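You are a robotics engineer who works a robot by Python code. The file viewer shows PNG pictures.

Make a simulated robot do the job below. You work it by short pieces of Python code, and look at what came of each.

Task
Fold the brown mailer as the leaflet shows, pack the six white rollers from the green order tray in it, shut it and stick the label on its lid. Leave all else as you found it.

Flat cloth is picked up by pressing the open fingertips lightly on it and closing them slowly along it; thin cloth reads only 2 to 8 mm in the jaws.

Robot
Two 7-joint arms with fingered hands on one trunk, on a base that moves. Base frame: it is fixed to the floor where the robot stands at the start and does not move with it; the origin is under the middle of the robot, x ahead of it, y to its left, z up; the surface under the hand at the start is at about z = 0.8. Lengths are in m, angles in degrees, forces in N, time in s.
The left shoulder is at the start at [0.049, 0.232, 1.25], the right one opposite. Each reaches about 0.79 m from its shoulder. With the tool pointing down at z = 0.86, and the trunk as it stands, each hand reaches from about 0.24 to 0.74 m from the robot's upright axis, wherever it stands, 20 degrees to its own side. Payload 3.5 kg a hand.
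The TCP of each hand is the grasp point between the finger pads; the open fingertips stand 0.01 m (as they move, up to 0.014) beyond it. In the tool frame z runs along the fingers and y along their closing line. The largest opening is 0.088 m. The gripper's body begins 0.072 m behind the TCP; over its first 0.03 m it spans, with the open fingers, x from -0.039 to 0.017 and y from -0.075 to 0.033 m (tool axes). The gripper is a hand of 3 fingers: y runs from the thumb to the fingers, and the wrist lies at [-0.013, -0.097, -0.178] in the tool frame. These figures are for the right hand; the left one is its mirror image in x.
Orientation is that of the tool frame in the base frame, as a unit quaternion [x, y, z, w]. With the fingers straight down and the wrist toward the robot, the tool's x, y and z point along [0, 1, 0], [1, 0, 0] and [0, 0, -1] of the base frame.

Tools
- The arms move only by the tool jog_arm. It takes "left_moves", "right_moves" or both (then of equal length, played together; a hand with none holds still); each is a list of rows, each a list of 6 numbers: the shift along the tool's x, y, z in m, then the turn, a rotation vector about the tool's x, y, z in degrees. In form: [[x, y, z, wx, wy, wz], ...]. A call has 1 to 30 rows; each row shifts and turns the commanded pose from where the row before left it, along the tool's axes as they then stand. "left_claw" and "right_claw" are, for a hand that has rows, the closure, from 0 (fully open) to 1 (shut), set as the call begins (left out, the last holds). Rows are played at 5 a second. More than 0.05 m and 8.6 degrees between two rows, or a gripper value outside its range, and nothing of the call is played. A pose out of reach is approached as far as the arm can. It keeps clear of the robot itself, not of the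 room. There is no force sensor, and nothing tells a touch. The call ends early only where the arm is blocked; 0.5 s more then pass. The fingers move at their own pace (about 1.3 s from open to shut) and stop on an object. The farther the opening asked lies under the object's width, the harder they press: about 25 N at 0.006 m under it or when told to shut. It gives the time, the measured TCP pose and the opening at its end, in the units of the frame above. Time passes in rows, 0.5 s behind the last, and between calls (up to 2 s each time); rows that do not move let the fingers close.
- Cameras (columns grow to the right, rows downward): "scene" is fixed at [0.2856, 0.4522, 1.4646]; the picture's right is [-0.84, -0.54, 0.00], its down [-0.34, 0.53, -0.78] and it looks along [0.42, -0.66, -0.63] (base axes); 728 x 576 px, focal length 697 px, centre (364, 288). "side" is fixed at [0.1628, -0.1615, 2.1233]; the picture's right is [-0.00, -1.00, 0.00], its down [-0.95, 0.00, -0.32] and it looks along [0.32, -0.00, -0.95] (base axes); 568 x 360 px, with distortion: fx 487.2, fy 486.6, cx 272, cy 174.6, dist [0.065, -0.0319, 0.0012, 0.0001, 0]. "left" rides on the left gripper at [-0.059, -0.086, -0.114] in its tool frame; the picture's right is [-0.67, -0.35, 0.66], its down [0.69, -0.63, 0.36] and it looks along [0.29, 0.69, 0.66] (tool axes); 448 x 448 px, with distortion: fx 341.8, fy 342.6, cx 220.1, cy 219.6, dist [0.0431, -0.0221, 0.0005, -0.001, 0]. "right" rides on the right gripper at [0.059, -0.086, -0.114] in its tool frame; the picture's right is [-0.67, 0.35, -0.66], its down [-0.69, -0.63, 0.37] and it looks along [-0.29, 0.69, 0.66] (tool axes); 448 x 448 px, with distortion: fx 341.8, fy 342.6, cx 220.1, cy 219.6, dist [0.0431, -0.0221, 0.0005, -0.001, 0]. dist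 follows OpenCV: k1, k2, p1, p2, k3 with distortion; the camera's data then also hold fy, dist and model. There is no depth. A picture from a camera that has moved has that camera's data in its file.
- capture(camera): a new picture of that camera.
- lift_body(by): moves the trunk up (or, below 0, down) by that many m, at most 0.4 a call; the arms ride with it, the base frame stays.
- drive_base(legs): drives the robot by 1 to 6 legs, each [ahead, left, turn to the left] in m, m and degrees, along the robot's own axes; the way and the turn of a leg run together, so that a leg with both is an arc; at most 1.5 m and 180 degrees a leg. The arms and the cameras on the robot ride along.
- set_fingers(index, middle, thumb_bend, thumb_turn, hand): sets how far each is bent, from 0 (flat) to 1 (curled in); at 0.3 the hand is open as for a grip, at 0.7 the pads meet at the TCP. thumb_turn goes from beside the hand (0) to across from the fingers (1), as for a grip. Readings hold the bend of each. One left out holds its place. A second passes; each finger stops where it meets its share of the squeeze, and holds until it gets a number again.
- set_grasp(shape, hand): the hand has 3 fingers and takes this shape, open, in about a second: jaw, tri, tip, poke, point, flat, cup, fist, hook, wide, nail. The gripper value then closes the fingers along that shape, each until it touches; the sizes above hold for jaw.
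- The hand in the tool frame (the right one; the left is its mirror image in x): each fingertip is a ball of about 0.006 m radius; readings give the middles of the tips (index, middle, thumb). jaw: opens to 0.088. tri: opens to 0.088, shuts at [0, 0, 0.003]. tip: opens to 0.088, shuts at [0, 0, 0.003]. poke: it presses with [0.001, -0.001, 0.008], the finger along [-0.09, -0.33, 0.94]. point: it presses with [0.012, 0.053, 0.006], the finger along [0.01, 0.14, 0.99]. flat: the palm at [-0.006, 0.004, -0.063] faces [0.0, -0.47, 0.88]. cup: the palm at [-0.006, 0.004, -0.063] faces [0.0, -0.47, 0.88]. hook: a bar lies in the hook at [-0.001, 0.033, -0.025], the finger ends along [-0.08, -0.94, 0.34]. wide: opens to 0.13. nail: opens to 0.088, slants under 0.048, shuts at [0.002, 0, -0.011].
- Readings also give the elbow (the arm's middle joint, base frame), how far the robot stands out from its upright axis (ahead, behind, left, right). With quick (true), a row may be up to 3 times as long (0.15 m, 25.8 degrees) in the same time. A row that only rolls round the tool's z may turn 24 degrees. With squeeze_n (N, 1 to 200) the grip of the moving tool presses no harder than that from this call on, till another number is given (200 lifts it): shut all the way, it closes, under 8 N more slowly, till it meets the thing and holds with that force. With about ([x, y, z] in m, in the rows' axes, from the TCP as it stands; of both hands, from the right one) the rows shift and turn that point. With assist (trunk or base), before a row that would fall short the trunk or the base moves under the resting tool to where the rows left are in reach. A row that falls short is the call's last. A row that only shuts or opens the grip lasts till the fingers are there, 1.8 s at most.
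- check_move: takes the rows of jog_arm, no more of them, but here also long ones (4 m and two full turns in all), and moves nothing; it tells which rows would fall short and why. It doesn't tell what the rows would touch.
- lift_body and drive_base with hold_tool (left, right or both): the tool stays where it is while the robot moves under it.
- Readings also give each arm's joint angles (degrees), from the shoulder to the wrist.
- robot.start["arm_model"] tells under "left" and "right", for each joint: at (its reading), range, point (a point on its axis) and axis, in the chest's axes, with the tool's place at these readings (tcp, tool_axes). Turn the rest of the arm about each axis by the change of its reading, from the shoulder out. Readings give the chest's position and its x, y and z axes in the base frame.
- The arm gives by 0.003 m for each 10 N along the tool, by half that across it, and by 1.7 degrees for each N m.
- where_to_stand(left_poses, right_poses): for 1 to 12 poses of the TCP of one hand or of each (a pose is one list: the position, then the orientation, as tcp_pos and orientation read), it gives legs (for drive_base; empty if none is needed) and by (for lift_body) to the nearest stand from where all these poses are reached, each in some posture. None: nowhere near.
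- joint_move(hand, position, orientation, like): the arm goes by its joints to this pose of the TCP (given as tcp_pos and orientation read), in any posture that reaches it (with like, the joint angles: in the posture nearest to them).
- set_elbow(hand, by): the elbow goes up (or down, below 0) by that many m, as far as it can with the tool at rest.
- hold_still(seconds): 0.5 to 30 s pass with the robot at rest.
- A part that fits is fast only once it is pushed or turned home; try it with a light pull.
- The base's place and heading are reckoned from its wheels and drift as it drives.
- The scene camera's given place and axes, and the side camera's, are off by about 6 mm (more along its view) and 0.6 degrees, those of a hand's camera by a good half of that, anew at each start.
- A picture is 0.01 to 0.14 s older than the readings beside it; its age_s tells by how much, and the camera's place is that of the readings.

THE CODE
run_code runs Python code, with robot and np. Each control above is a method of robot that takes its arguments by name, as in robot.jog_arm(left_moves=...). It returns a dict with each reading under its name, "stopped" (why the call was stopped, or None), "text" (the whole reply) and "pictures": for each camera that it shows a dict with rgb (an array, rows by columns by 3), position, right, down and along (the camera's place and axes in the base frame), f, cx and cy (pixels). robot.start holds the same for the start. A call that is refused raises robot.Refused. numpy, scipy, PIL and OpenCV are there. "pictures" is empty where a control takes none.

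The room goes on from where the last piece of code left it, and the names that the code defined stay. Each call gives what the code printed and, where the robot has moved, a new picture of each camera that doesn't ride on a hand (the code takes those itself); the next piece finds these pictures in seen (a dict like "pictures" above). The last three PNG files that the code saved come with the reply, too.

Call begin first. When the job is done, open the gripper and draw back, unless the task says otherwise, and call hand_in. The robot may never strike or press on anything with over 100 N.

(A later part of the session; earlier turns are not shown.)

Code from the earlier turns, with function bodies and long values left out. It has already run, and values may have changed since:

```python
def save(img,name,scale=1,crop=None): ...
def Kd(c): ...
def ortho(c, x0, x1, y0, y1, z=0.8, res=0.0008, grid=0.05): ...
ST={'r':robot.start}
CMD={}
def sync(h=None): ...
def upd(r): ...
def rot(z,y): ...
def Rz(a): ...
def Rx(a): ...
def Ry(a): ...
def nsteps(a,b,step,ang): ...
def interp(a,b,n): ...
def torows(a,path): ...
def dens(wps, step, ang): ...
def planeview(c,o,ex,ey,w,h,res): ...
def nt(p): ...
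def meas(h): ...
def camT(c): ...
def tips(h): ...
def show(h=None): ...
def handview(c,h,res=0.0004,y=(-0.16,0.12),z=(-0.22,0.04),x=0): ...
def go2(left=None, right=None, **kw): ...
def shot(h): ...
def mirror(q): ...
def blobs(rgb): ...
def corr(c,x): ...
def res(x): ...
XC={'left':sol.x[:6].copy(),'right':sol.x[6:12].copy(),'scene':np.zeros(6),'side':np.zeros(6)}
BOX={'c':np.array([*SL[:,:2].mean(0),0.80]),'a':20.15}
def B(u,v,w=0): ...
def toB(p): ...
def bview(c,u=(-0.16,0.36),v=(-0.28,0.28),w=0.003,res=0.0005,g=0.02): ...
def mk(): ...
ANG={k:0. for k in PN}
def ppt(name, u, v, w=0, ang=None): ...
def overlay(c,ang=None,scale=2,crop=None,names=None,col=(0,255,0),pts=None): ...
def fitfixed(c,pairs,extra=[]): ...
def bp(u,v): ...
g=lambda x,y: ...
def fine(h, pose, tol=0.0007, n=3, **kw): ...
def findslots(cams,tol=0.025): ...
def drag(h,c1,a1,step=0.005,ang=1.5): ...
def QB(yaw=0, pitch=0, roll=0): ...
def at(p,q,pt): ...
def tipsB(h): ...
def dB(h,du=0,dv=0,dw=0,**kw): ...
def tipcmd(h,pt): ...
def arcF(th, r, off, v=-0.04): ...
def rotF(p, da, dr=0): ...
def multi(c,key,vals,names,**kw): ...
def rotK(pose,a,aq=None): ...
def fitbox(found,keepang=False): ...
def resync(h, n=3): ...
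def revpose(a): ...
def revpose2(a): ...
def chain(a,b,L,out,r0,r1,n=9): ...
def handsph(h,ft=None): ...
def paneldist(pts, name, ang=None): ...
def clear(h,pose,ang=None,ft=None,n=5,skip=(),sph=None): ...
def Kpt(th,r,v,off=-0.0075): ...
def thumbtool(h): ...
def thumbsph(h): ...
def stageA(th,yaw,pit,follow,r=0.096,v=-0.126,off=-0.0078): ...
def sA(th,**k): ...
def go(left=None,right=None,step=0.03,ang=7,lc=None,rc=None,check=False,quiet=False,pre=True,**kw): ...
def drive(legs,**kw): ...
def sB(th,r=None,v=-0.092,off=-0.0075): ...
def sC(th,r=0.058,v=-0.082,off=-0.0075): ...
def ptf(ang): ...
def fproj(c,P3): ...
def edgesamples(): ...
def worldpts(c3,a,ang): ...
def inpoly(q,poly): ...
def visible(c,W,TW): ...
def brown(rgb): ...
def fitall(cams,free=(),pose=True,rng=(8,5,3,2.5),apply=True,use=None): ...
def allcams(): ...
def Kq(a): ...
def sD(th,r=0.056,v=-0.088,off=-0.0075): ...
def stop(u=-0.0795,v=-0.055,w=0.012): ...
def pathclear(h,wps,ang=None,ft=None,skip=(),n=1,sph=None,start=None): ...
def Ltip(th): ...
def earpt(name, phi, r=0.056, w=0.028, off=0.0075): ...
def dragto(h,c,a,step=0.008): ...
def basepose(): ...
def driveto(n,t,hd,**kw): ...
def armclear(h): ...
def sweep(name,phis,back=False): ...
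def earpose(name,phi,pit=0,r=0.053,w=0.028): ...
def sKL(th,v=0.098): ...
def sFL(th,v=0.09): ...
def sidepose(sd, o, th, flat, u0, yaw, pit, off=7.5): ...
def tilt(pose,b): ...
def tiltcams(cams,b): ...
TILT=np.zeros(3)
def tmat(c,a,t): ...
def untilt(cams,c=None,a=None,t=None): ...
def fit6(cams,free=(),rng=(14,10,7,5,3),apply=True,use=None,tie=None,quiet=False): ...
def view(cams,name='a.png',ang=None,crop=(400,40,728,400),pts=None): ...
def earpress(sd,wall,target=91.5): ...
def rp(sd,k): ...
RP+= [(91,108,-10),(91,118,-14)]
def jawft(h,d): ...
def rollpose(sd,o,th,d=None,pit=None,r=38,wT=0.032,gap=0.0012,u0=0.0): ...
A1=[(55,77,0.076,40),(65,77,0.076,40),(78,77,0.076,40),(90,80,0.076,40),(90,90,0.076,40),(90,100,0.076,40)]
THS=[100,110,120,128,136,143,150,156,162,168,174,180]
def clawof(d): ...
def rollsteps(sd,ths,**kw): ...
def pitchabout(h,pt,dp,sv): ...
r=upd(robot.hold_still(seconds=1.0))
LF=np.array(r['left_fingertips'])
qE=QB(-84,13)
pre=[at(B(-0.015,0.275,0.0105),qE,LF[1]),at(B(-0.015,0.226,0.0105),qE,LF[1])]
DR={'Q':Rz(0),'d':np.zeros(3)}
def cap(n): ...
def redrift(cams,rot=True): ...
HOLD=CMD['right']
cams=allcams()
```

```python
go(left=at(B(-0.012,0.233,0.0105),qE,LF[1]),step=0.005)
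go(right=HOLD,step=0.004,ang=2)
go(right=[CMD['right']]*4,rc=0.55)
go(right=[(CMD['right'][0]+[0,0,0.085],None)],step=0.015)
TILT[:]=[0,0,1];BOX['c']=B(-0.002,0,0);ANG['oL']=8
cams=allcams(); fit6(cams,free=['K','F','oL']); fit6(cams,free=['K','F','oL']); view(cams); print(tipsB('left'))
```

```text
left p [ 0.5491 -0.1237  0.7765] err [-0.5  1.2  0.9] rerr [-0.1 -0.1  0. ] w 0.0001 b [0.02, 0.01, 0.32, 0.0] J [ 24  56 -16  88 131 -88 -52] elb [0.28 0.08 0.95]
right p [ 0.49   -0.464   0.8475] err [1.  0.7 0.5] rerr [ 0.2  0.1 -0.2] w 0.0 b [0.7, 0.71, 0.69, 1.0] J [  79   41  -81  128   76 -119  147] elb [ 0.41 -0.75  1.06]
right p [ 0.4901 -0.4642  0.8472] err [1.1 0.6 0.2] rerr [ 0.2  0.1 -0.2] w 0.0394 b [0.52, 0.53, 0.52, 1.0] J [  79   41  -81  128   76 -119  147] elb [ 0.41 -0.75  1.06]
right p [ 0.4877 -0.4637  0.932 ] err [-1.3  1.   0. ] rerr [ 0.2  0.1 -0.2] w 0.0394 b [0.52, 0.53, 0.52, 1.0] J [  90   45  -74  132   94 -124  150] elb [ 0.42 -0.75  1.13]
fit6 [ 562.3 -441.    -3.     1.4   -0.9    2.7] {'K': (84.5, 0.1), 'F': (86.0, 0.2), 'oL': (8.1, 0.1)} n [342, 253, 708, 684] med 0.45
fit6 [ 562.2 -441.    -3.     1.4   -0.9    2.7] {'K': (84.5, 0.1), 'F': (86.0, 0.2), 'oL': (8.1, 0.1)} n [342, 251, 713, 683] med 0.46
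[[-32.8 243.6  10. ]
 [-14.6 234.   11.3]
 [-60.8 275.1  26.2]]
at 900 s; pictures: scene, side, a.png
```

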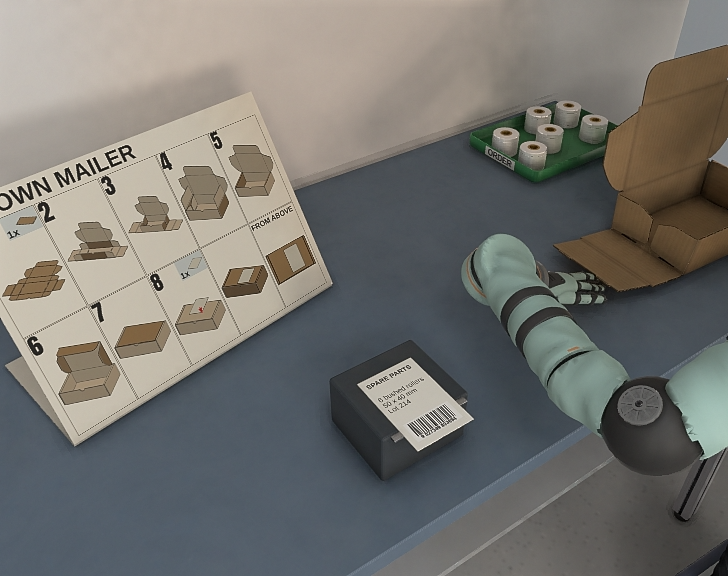

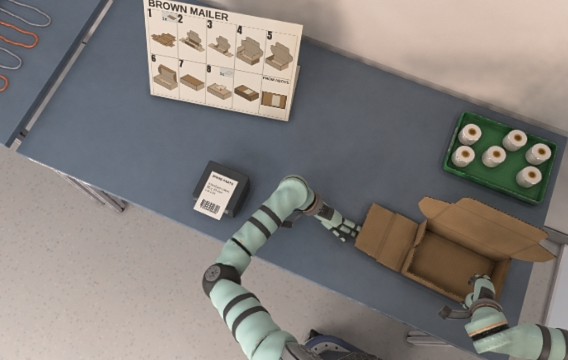

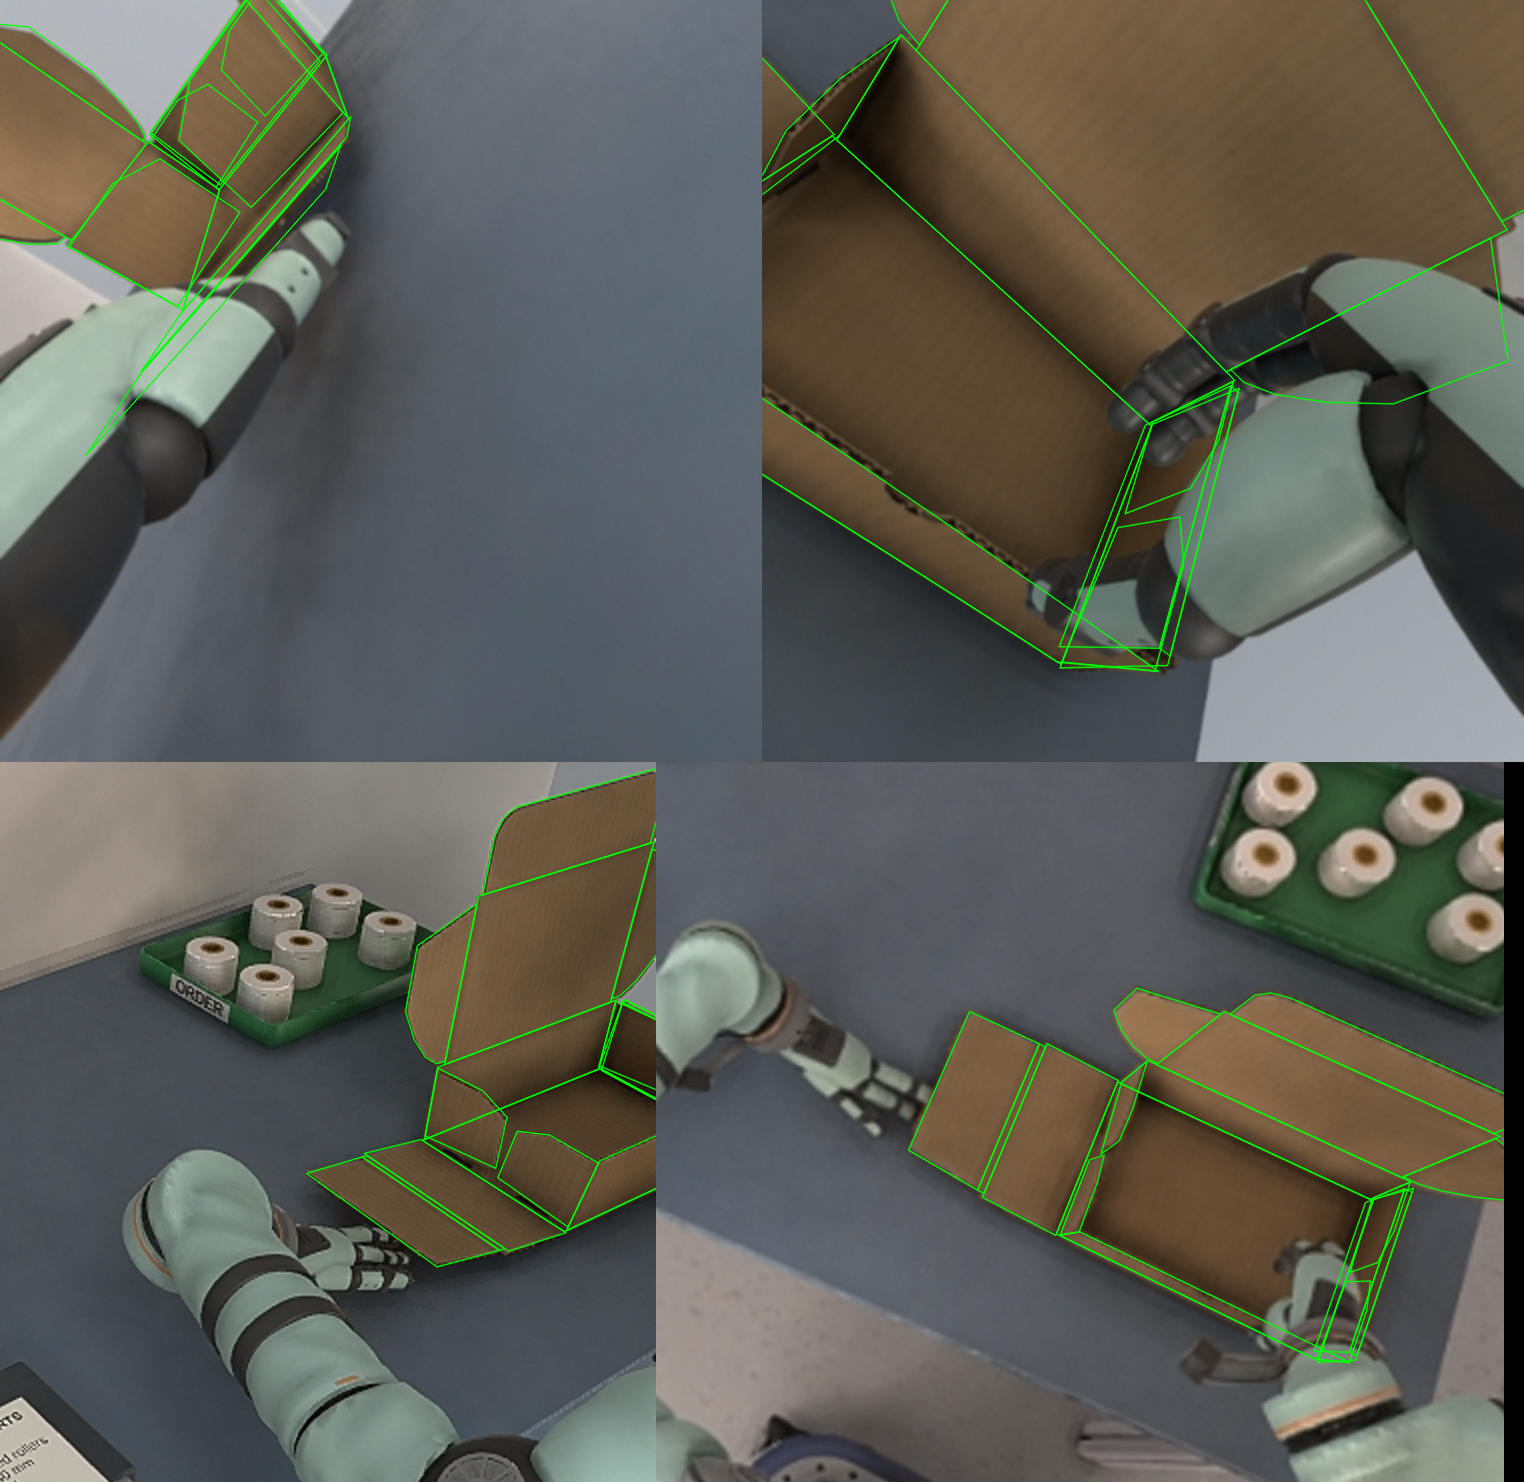

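```python
TILT[:]=0
go(right=[(B(0.0,-0.028,0.115),QB(42))],rc=0)
print(clear('right',(B(0.0,-0.028,0.012),QB(42)),n=6))
go(right=[(B(0.0,-0.028,0.035),QB(42))],step=0.02); resync('right')
go(right=[(B(0.0,-0.028,0.005),QB(42))],step=0.005); print(ST['r']['stands out'])
cams=allcams(); fitall(cams,free=['K','F','oL','eKL','eFL'])
go(left=[rp('L',k)[0] for k in range(6)],step=0.008,ang=3); print(armclear('left'))
ANG.update(oL=87,sL=7,iL=7)
cams=allcams(); fit6(cams,free=['K','F','oL','iL','eKL','eFL'],rng=(10,7,5,3),tie={'sL':'iL'}); view(cams); TILT[:]=0
```

```text
right p [ 0.5619 -0.4699  0.9164] err [ 1.1 -1.   1.4] rerr [0.4 0.  0. ] w 0.0847 b [0.32, 0.31, 0.33, 0.98] J [ 72  51 -57 116  81 -79  59] elb [ 0.38 -0.8   1.07]
[(-0.4, 'floor', 'middle'), (2.4, 'table', 'middle'), (18.3, 'K', 'middle'), (23.3, 'F', 'thumb'), (27.7, 'lid', 'middle'), (35.2, 'iR', 'flange')]
right p [ 0.5625 -0.4675  0.8363] err [1.7 1.5 1.3] rerr [ 0.4 -0.1 -0.1] w 0.0847 b [0.32, 0.31, 0.33, 0.98] J [ 63  47 -60 112  68 -72  55] elb [ 0.36 -0.8   1.01]
right p [ 0.5603 -0.4698  0.8101] err [-0.4 -0.9  5.1] rerr [ 0.2 -1.1 -0.3] w 0.0842 b [0.32, 0.3, 0.3, 0.98] J [ 60  45 -61 110  62 -69  54] elb [ 0.36 -0.8   1.  ]
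[0.547, 0.244, 0.547, 0.454]
fit [ 562.6 -442.1   -3. ] {'K': (85.3, 0.1), 'F': (86.0, 0.2), 'oL': (11.7, 0.1), 'eKL': (92.9, 0.4), 'eFL': (88.6, 0.4)} n [270, 137, 658, 778] med 0.52
left p [ 0.5585 -0.2406  0.8979] err [-2.2  0.4 -0.1] rerr [-0.1 -0.2  0.2] w 0.0001 b [0.01, 0.0, 0.32, 0.0] J [ 46  59 -28 106 121 -85 -16] elb [0.36 0.06 1.01]
{'disp': 91, 'table': 151, 'leaflet': 256, 'tray': 340}
fit6 [ 562.7 -441.8   -2.9    0.1   -0.4   -0.6] {'K': (84.8, 0.1), 'F': (86.3, 0.2), 'oL': (85.2, 0.3), 'iL': (8.1, 0.4), 'eKL': (96.7, 0.6), 'eFL': (79.8, 0.6)} n [371, 132, 423, 640] med 0.51
at 913 s; pictures: scene, side, a.png
```

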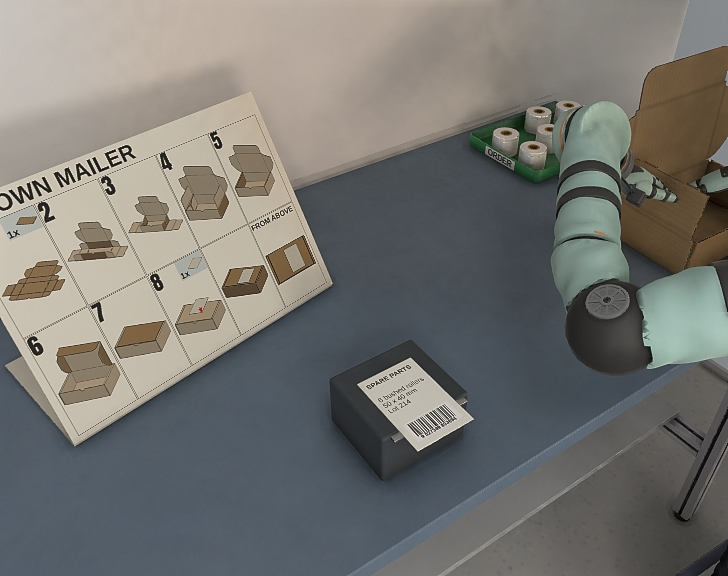

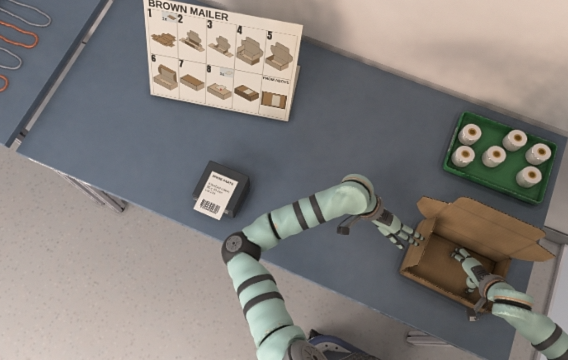

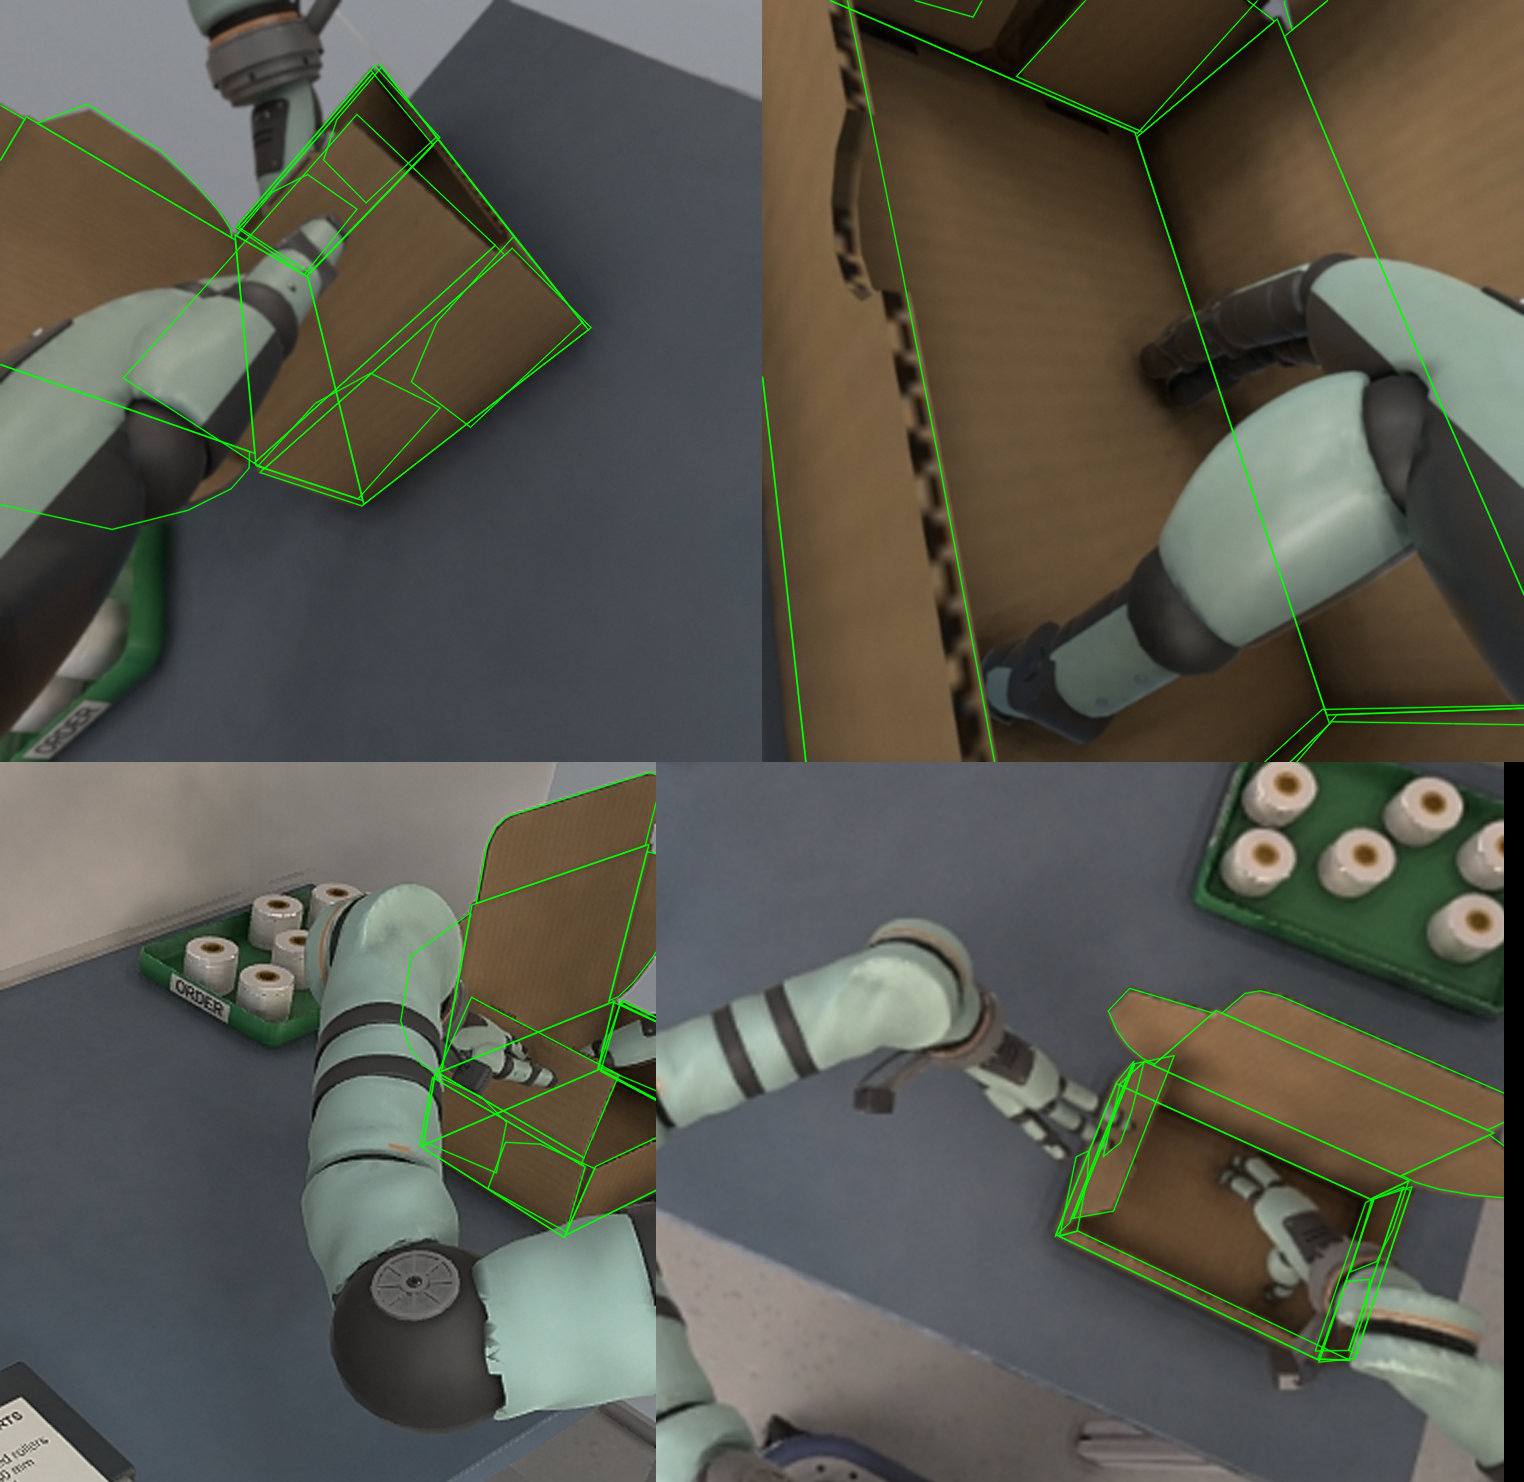

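```python
ANG.update(eKL=93,eFL=91)
go(left=[rp('L',k)[0] for k in range(6,14)],step=0.006,ang=3)
ANG.update(oL=90,sL=56,iL=56)
cams=allcams(); fit6(cams,free=['K','F','oL','iL'],rng=(10,7,5,3),tie={'sL':'iL'}); TILT[:]=0
go(left=[rp('L',k)[0] for k in (12,11,10,9,8,7,6,5,4)],step=0.01,ang=4)
go(left=[at(B(0.0,0.17,0.16),QB(-84,5),LF[1])],step=0.02); print(armclear('left'))
r=upd(robot.set_grasp(shape='jaw',hand='left')); r=upd(robot.hold_still(seconds=1.0))
go(left=[CMD['left']]*3,lc=0.28,squeeze_n=14)
ANG.update(oL=65,sL=38,iL=38)
cams=allcams(); fit6(cams,free=['K','F','oL','iL','eKL','eFL'],rng=(12,7,5,3),tie={'sL':'iL'}); view(cams); TILT[:]=0
pre=[(rollpose('L',*A1[0])[0][0]+[0,0,0.03],rollpose('L',*A1[0])[0][1])]
print(pathclear('left',pre,n=2))
print(go(left=pre+[rollpose('L',*a)[0] for a in A1]+[rollpose('L',90,th)[0] for th in THS],check=True))
```

```text
left p [ 0.5564 -0.2915  0.8653] err [-1.3 -1.6  0.2] rerr [-0.2 -0.2  0.3] w 0.0001 b [0.0, 0.0, 0.32, 0.0] J [ 61  50 -47 105 109 -94   4] elb [0.41 0.   1.02]
fit6 [ 563.2 -442.    -3.3    0.1   -1.6   -2.9] {'K': (83.7, 0.1), 'F': (87.3, 0.3), 'oL': (90.7, 0.2), 'iL': (54.2, 0.2)} n [333, 112, 246, 665] med 0.52
left p [ 0.5625 -0.2225  0.8963] err [-0.9 -1.1  0.2] rerr [ 0.4 -0.1 -0.1] w 0.0001 b [0.0, 0.0, 0.32, 0.0] J [ 45  60 -27 105 124 -86 -19] elb [0.35 0.07 1.01]
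left p [ 0.5591 -0.1866  0.9382] err [-1.3 -1.1  1.2] rerr [-0.   0.  -0.1] w 0.0001 b [0.0, 0.0, 0.32, 0.0] J [ 45  67 -23 105 133 -90 -20] elb [0.33 0.09 1.04]
{'disp': 119, 'table': 188, 'leaflet': 221, 'tray': 392}
left p [ 0.5593 -0.1865  0.9383] err [-1.1 -1.   1.3] rerr [ 0.  -0.1 -0. ] w 0.0616 b [0.41, 0.41, 0.43, 0.99] J [ 45  67 -23 105 133 -90 -20] elb [0.33 0.09 1.05]
fit6 [ 561.9 -441.3   -2.9    0.    -0.5    0.3] {'K': (84.8, 0.1), 'F': (86.5, 0.2), 'oL': (66.7, 0.2), 'iL': (34.9, 0.3), 'eKL': (93.7, 0.7), 'eFL': (92.5, 0.7)} n [478, 159, 464, 655] med 0.44
[[(28.4, 'iL', 'middle'), (45.0, 'sL', 'thumb')]]
24 rows: every row is in reach
True
at 931 s; pictures: scene, side, a.png
```

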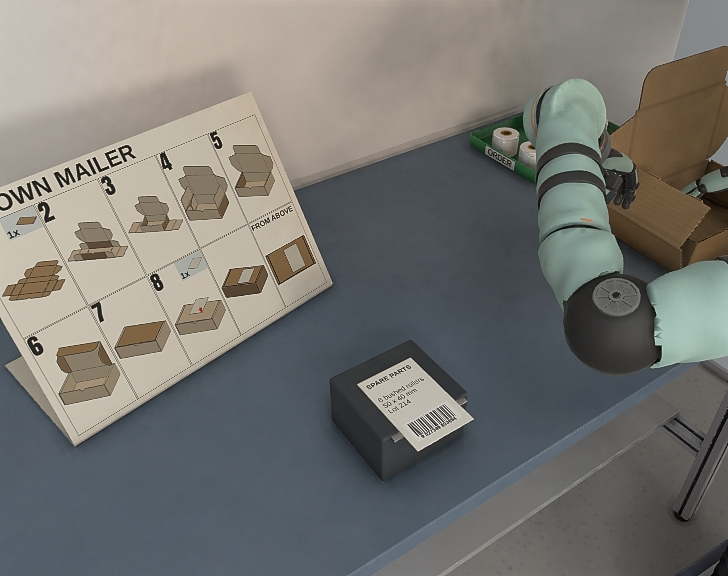

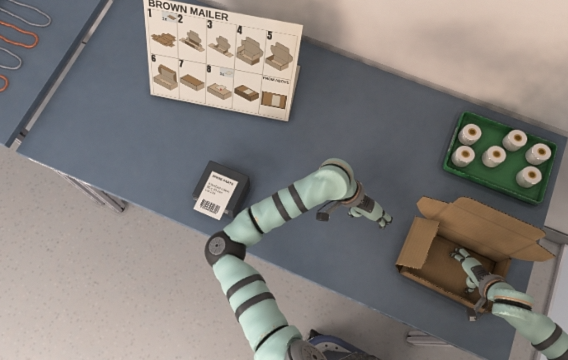

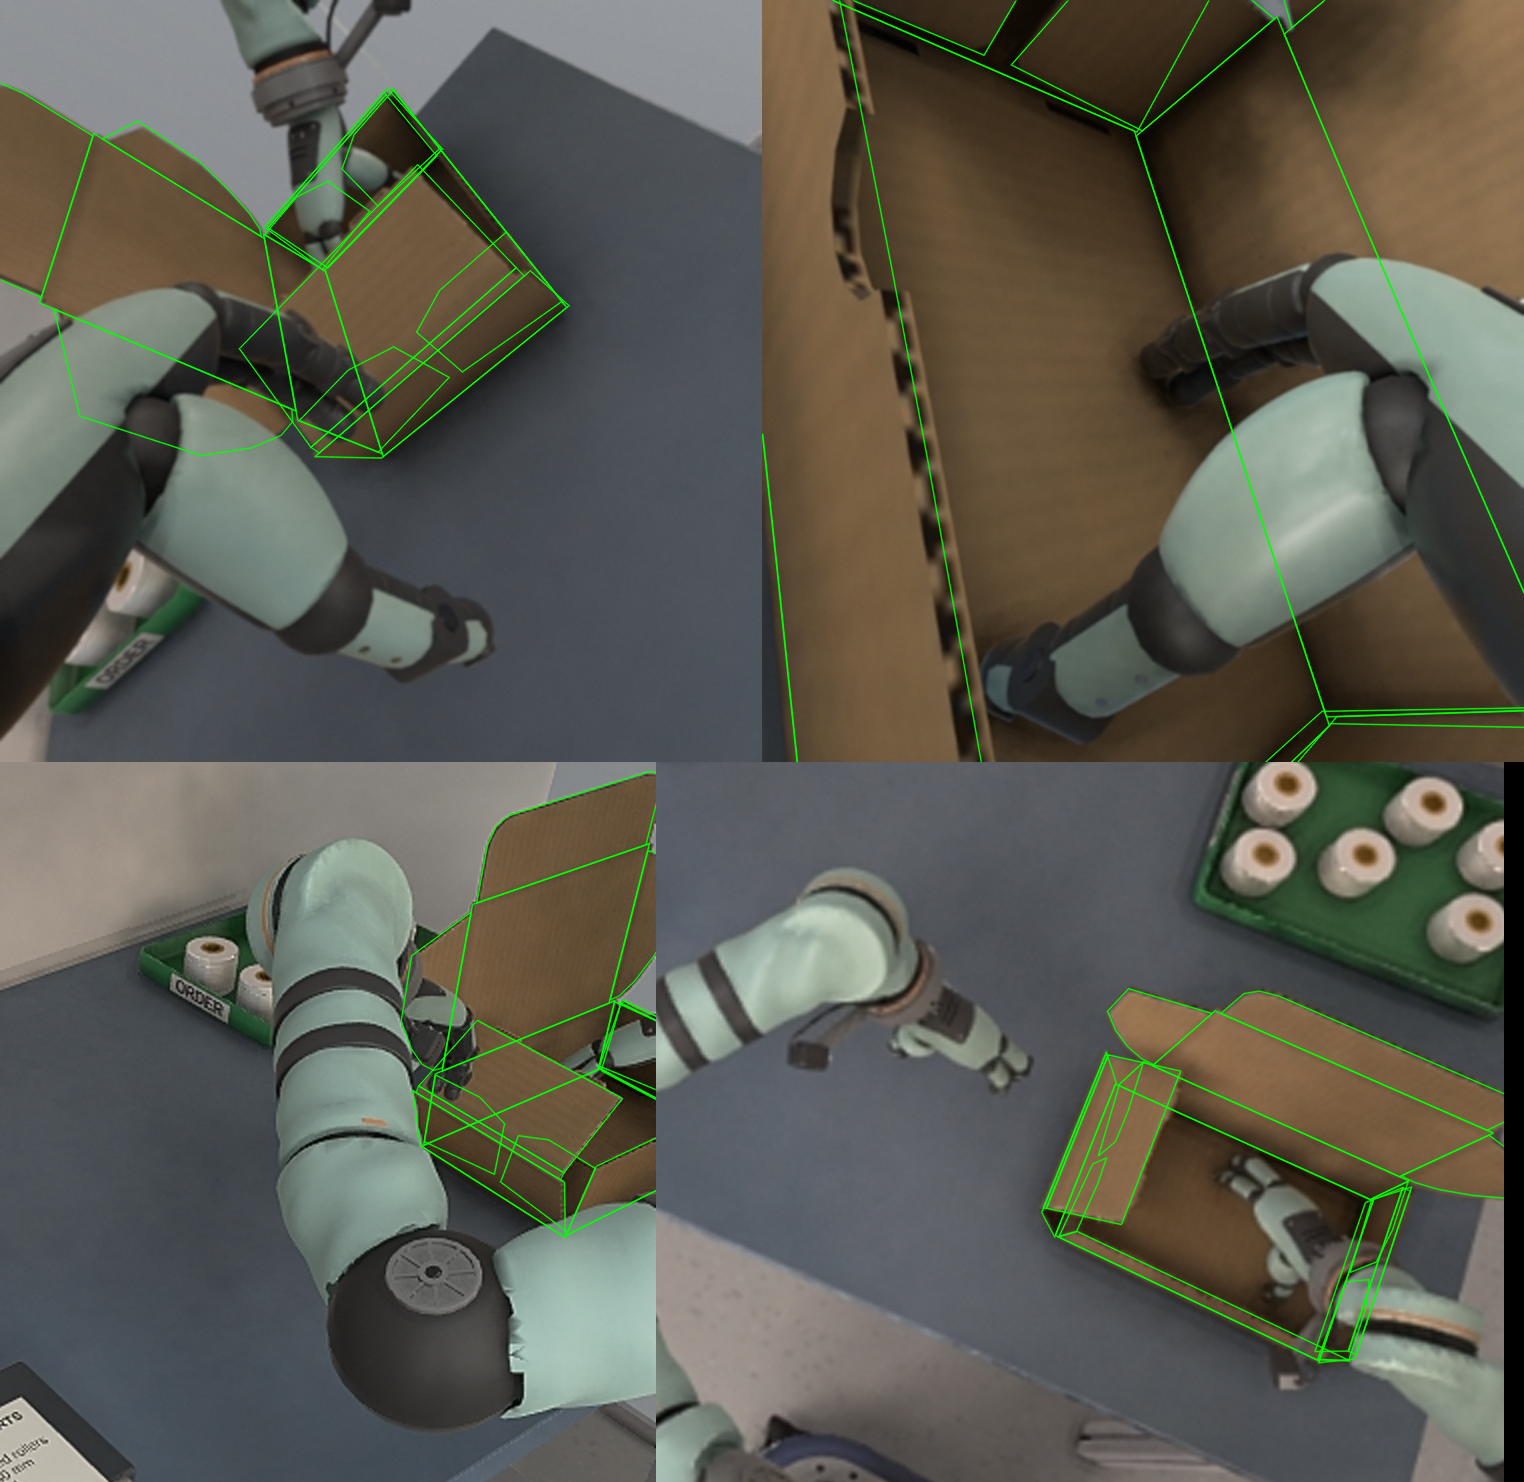

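```python
go(left=pre,step=0.015); resync('left'); print(armclear('left'))
go(left=[rollpose('L',*a)[0] for a in A1],step=0.006); print(armclear('left'))
rollsteps('L',THS[:10])
ANG.update(oL=89,sL=80,iL=80)
cams=allcams(); fit6(cams,free=['K','F','oL','iL'],rng=(10,7,5,3),tie={'sL':'iL'}); view(cams); TILT[:]=0; show('left')
```

```text
left p [ 0.5701 -0.2803  0.9042] err [-0.  -1.3 -0.4] rerr [-0.1  0.2  0. ] w 0.0623 b [0.41, 0.41, 0.42, 0.99] J [ 36  43 -16  92 143 -83 -46] elb [0.33 0.02 0.93]
{'disp': 85, 'table': 82, 'leaflet': 211, 'tray': 308}
left p [ 0.5667 -0.3413  0.8526] err [-0.2  0.   0.2] rerr [ 0.2 -0.2 -0.1] w 0.0624 b [0.41, 0.41, 0.42, 0.99] J [ 36  34 -20  88 133 -78 -50] elb [ 0.33 -0.02  0.9 ]
{'disp': 118, 'table': 48, 'leaflet': 259, 'tray': 253}
100 67.3 [[69.0, 73.0], [71.0, 72.0], [119.0, 34.0]]
110 62.9 [[71.0, 68.0], [70.0, 66.0], [122.0, 32.0]]
120 58.0 [[71.0, 58.0], [71.0, 60.0], [124.0, 31.0]]
128 53.9 [[72.0, 56.0], [72.0, 56.0], [123.0, 33.0]]
136 49.5 [[76.0, 49.0], [76.0, 49.0], [125.0, 31.0]]
143 45.5 [[78.0, 47.0], [79.0, 48.0], [125.0, 33.0]]
150 41.3 [[84.0, 40.0], [84.0, 41.0], [121.0, 33.0]]
156 37.6 [[89.0, 39.0], [87.0, 40.0], [119.0, 34.0]]
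162 33.9 [[91.0, 38.0], [90.0, 38.0], [119.0, 34.0]]
168 30.1 [[90.0, 36.0], [91.0, 36.0], [120.0, 35.0]]
fit6 [ 563.4 -441.2   -3.1    0.2   -1.    -0.8] {'K': (84.6, 0.1), 'F': (86.4, 0.2), 'oL': (89.8, 0.3), 'iL': (78.4, 0.2)} n [334, 98, 372, 675] med 0.53
left p [ 0.5663 -0.334   0.8376] err [-0.9  0.9  1.3] rerr [-0.1 -0.3 -0.1] w 0.0198 b [0.61, 0.61, 0.62, 1.0] J [ 51  43 -38  97 110 -82 -21] elb [ 0.39 -0.01  0.97]
at 965 s; pictures: scene, side, a.png
```

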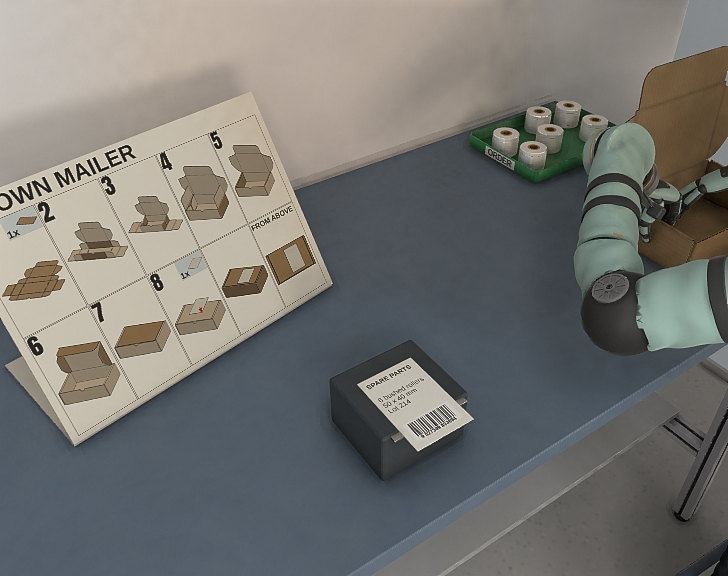

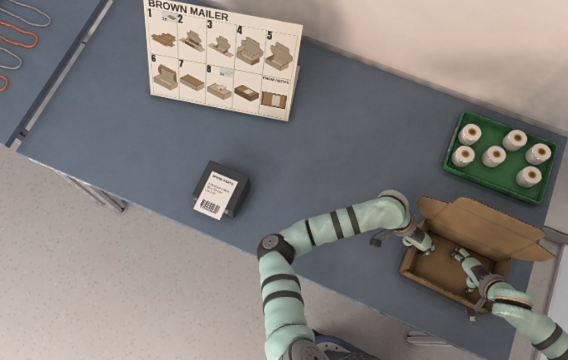

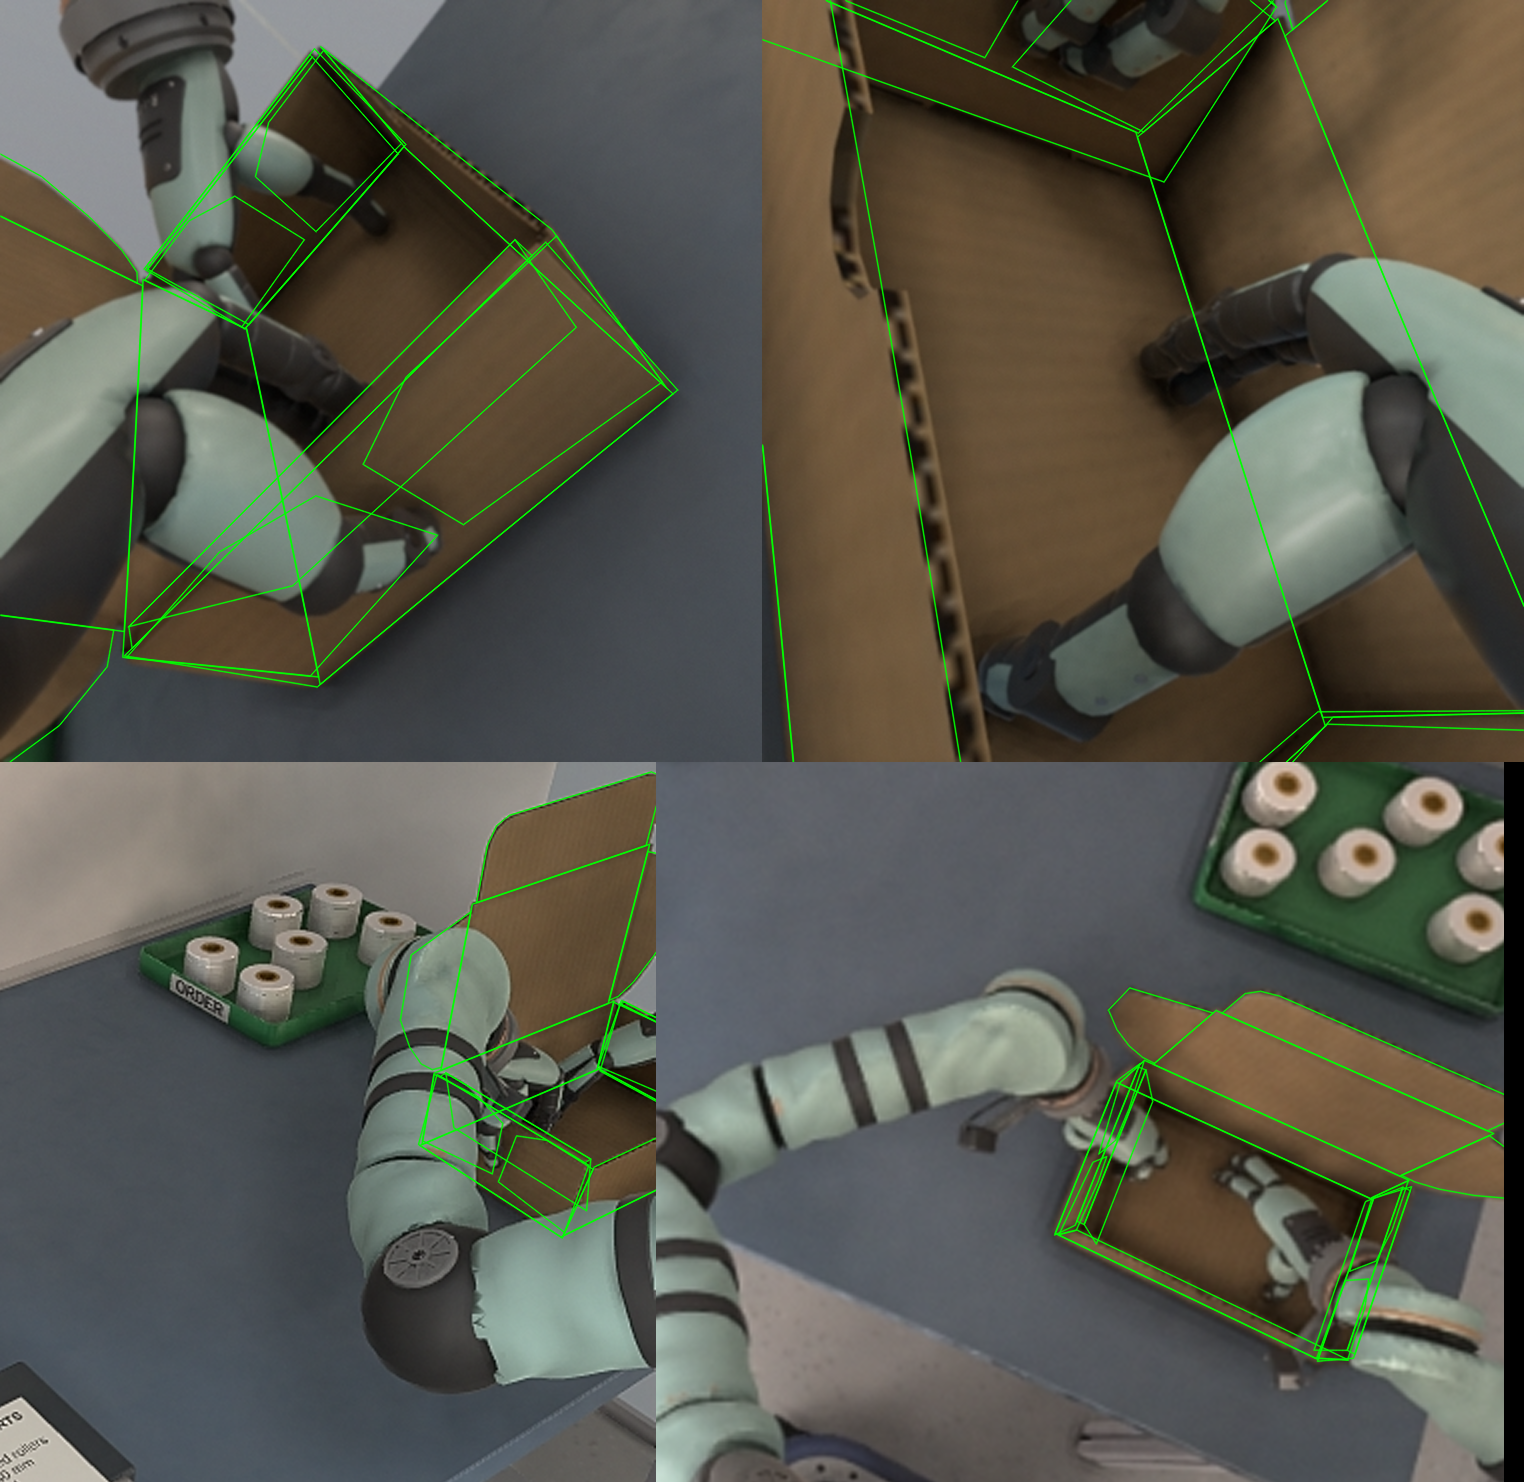

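```python
p,q=CMD['left']; b=toB(p); print(b)
go(left=[(B(0,0.1085,b[2]+0.001),q)]*4,lc=1,squeeze_n=25,step=0.002)
tot=0
while ST['r']['left_grip_width']>0.012 and tot<18:
    ps=pitchabout('left',[0,-0.013,0.002],4,1); ps=(ps[0]+[0,0,0.0005],ps[1]); tot+=4
    go(left=[ps,ps,ps],step=0.002,ang=1.5); print(tot,tipsB('left').tolist())
save(cap('right')['rgb'][:200,30:350],'a.png',3)
```

```text
[-0.0019  0.1064  0.0363]
left p [ 0.5668 -0.334   0.838 ] err [-2.5 -1.1  0.7] rerr [-0.2 -0.1 -0.4] w 0.0167 b [0.62, 0.62, 0.63, 1.0] J [ 51  43 -38  96 111 -82 -21] elb [ 0.39 -0.01  0.97]
left p [ 0.5678 -0.3329  0.8386] err [-1.4 -0.3 -0.1] rerr [ 0.3  0.1 -0.1] w 0.0161 b [0.64, 0.63, 0.63, 1.0] J [ 49  43 -36  96 113 -80 -24] elb [ 0.39 -0.01  0.96]
4 [[-3.6, 95.5, 38.5], [8.2, 93.9, 37.7], [0.1, 119.3, 35.3]]
left p [ 0.5697 -0.3315  0.8375] err [ 0.4  0.8 -2.5] rerr [ 0.7 -0.  -0.3] w 0.0149 b [0.65, 0.64, 0.64, 1.0] J [ 47  42 -34  95 115 -79 -28] elb [ 0.38 -0.01  0.95]
8 [[-1.6, 97.8, 37.7], [9.1, 96.9, 38.3], [1.6, 120.0, 34.1]]
left p [ 0.5695 -0.3289  0.8397] err [ 0.2  3.  -1.7] rerr [ 0.3 -0.2 -0.1] w 0.0136 b [0.68, 0.67, 0.64, 1.0] J [ 44  42 -31  95 117 -78 -32] elb [ 0.36 -0.    0.94]
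12 [[-2.1, 101.9, 41.5], [9.7, 100.9, 40.8], [2.8, 120.1, 36.8]]
left p [ 0.5683 -0.3299  0.8398] err [-1.   1.6 -2.9] rerr [ 0.6 -0.  -0.1] w 0.0078 b [0.68, 0.67, 0.66, 1.0] J [ 42  41 -29  94 120 -77 -36] elb [ 0.36 -0.01  0.94]
16 [[-4.5, 101.8, 40.0], [9.5, 100.8, 40.8], [-0.2, 118.3, 35.9]]
at 974 s; pictures: scene, side, a.png
```

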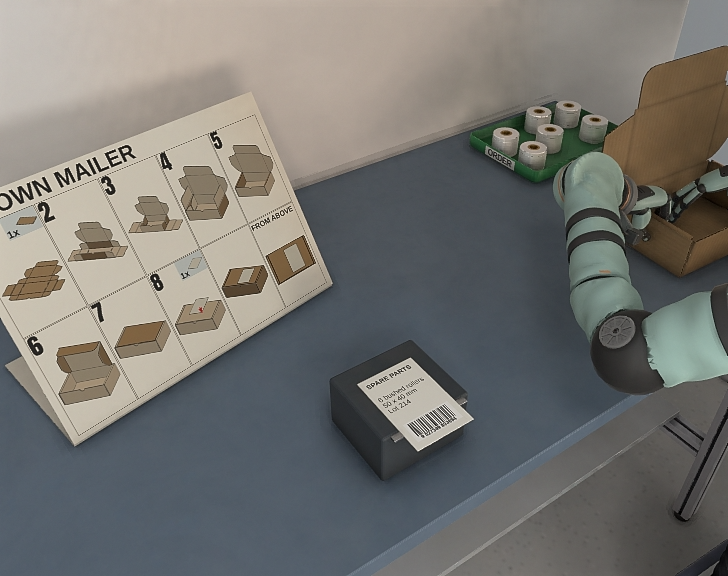

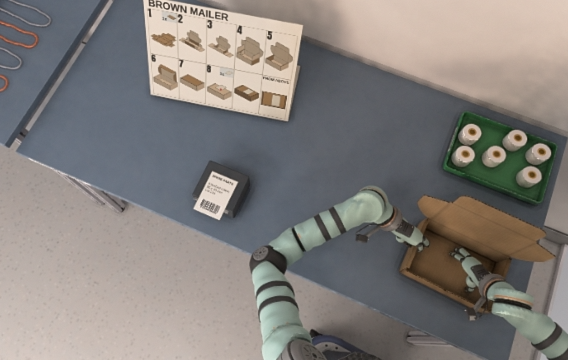

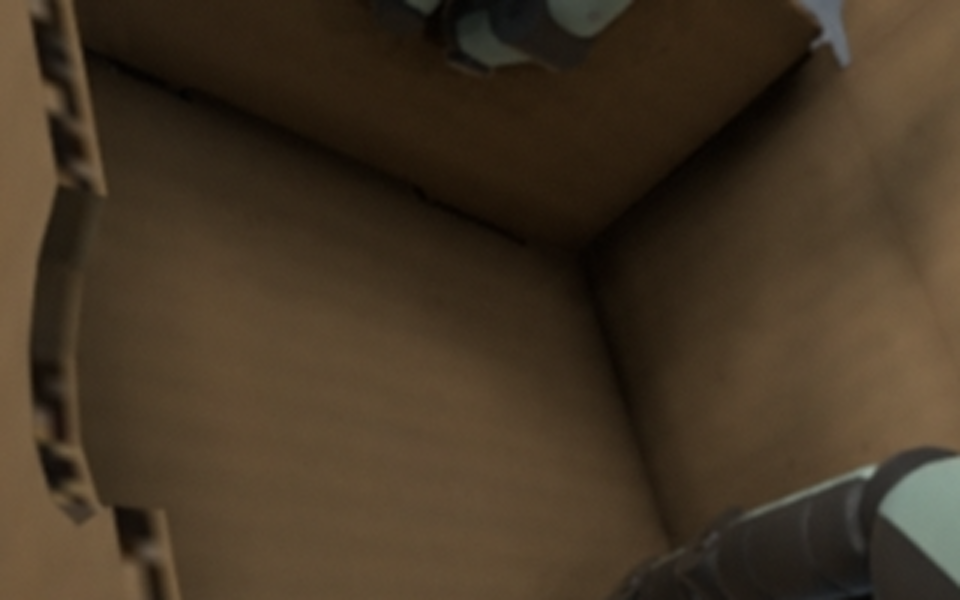

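```python
ps=pitchabout('left',[0,-0.009,0.002],-19,1); ps=(ps[0]+[0,0,-0.003],ps[1])
go(left=ps,step=0.002,ang=2); print(tipsB('left').tolist())
go(left=[CMD['left']]*3,lc=0.72); go(left=[CMD['left']]*3,lc=0.45)
go(left=[(CMD['left'][0]+[0,0,0.075],None),(B(-0.02,0.14,0.14),QB(-75))])
b=cap('right')['rgb'][:200,30:350]; save(b,'b.png',3)
go(right=[(B(0.0,-0.028,0.11),QB(42)),(B(-0.04,-0.07,0.14),QB(45))])
ANG.update(oL=90,sL=90,iL=90,eKL=90,eFL=90)
cams=allcams(); fitall(cams,free=['K','F','lid','oL','oR']); view(cams)
```

```text
left p [ 0.5681 -0.3305  0.8388] err [-1.1  2.2  1.9] rerr [ 0.3 -0.1  0.1] w 0.0079 b [0.69, 0.69, 0.67, 1.0] J [ 53  43 -40  96 110 -83 -18] elb [ 0.4  -0.02  0.97]
[[-7.2, 102.6, 36.6], [8.7, 102.3, 37.5], [-1.7, 117.5, 36.7]]
left p [ 0.5699 -0.3318  0.8367] err [ 0.6  0.9 -0.2] rerr [ 0.3  0.  -0. ] w 0.0231 b [0.6, 0.59, 0.6, 1.0] J [ 53  43 -41  96 110 -83 -18] elb [ 0.4  -0.01  0.97]
left p [ 0.57   -0.3316  0.8366] err [ 0.8  1.1 -0.3] rerr [ 0.3  0.  -0. ] w 0.0488 b [0.48, 0.48, 0.47, 1.0] J [ 53  43 -41  96 110 -83 -18] elb [ 0.4  -0.01  0.97]
left p [ 0.5492 -0.2986  0.9419] err [-1.7  1.7  1.9] rerr [ 0.2 -0.2  0.3] w 0.0488 b [0.48, 0.48, 0.47, 1.0] J [ 60  58 -38 114 111 -84  11] elb [0.4  0.04 1.04]
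right p [ 0.5178 -0.5098  0.9396] err [-2.  -0.9 -0.4] rerr [-0.2  0.   0.1] w 0.0832 b [0.32, 0.3, 0.02, 0.97] J [ 70  62 -54 127  87 -78  57] elb [ 0.34 -0.85  1.09]
fit [ 563.1 -442.2   -3.4] {'K': (85.5, 0.2), 'F': (85.9, 0.1), 'lid': (0.9, 0.2), 'oL': (91.9, 0.2), 'oR': (89.2, 0.2)} n [507, 422, 247, 654] med 0.51
at 986 s; pictures: scene, side, b.png, a.png
```

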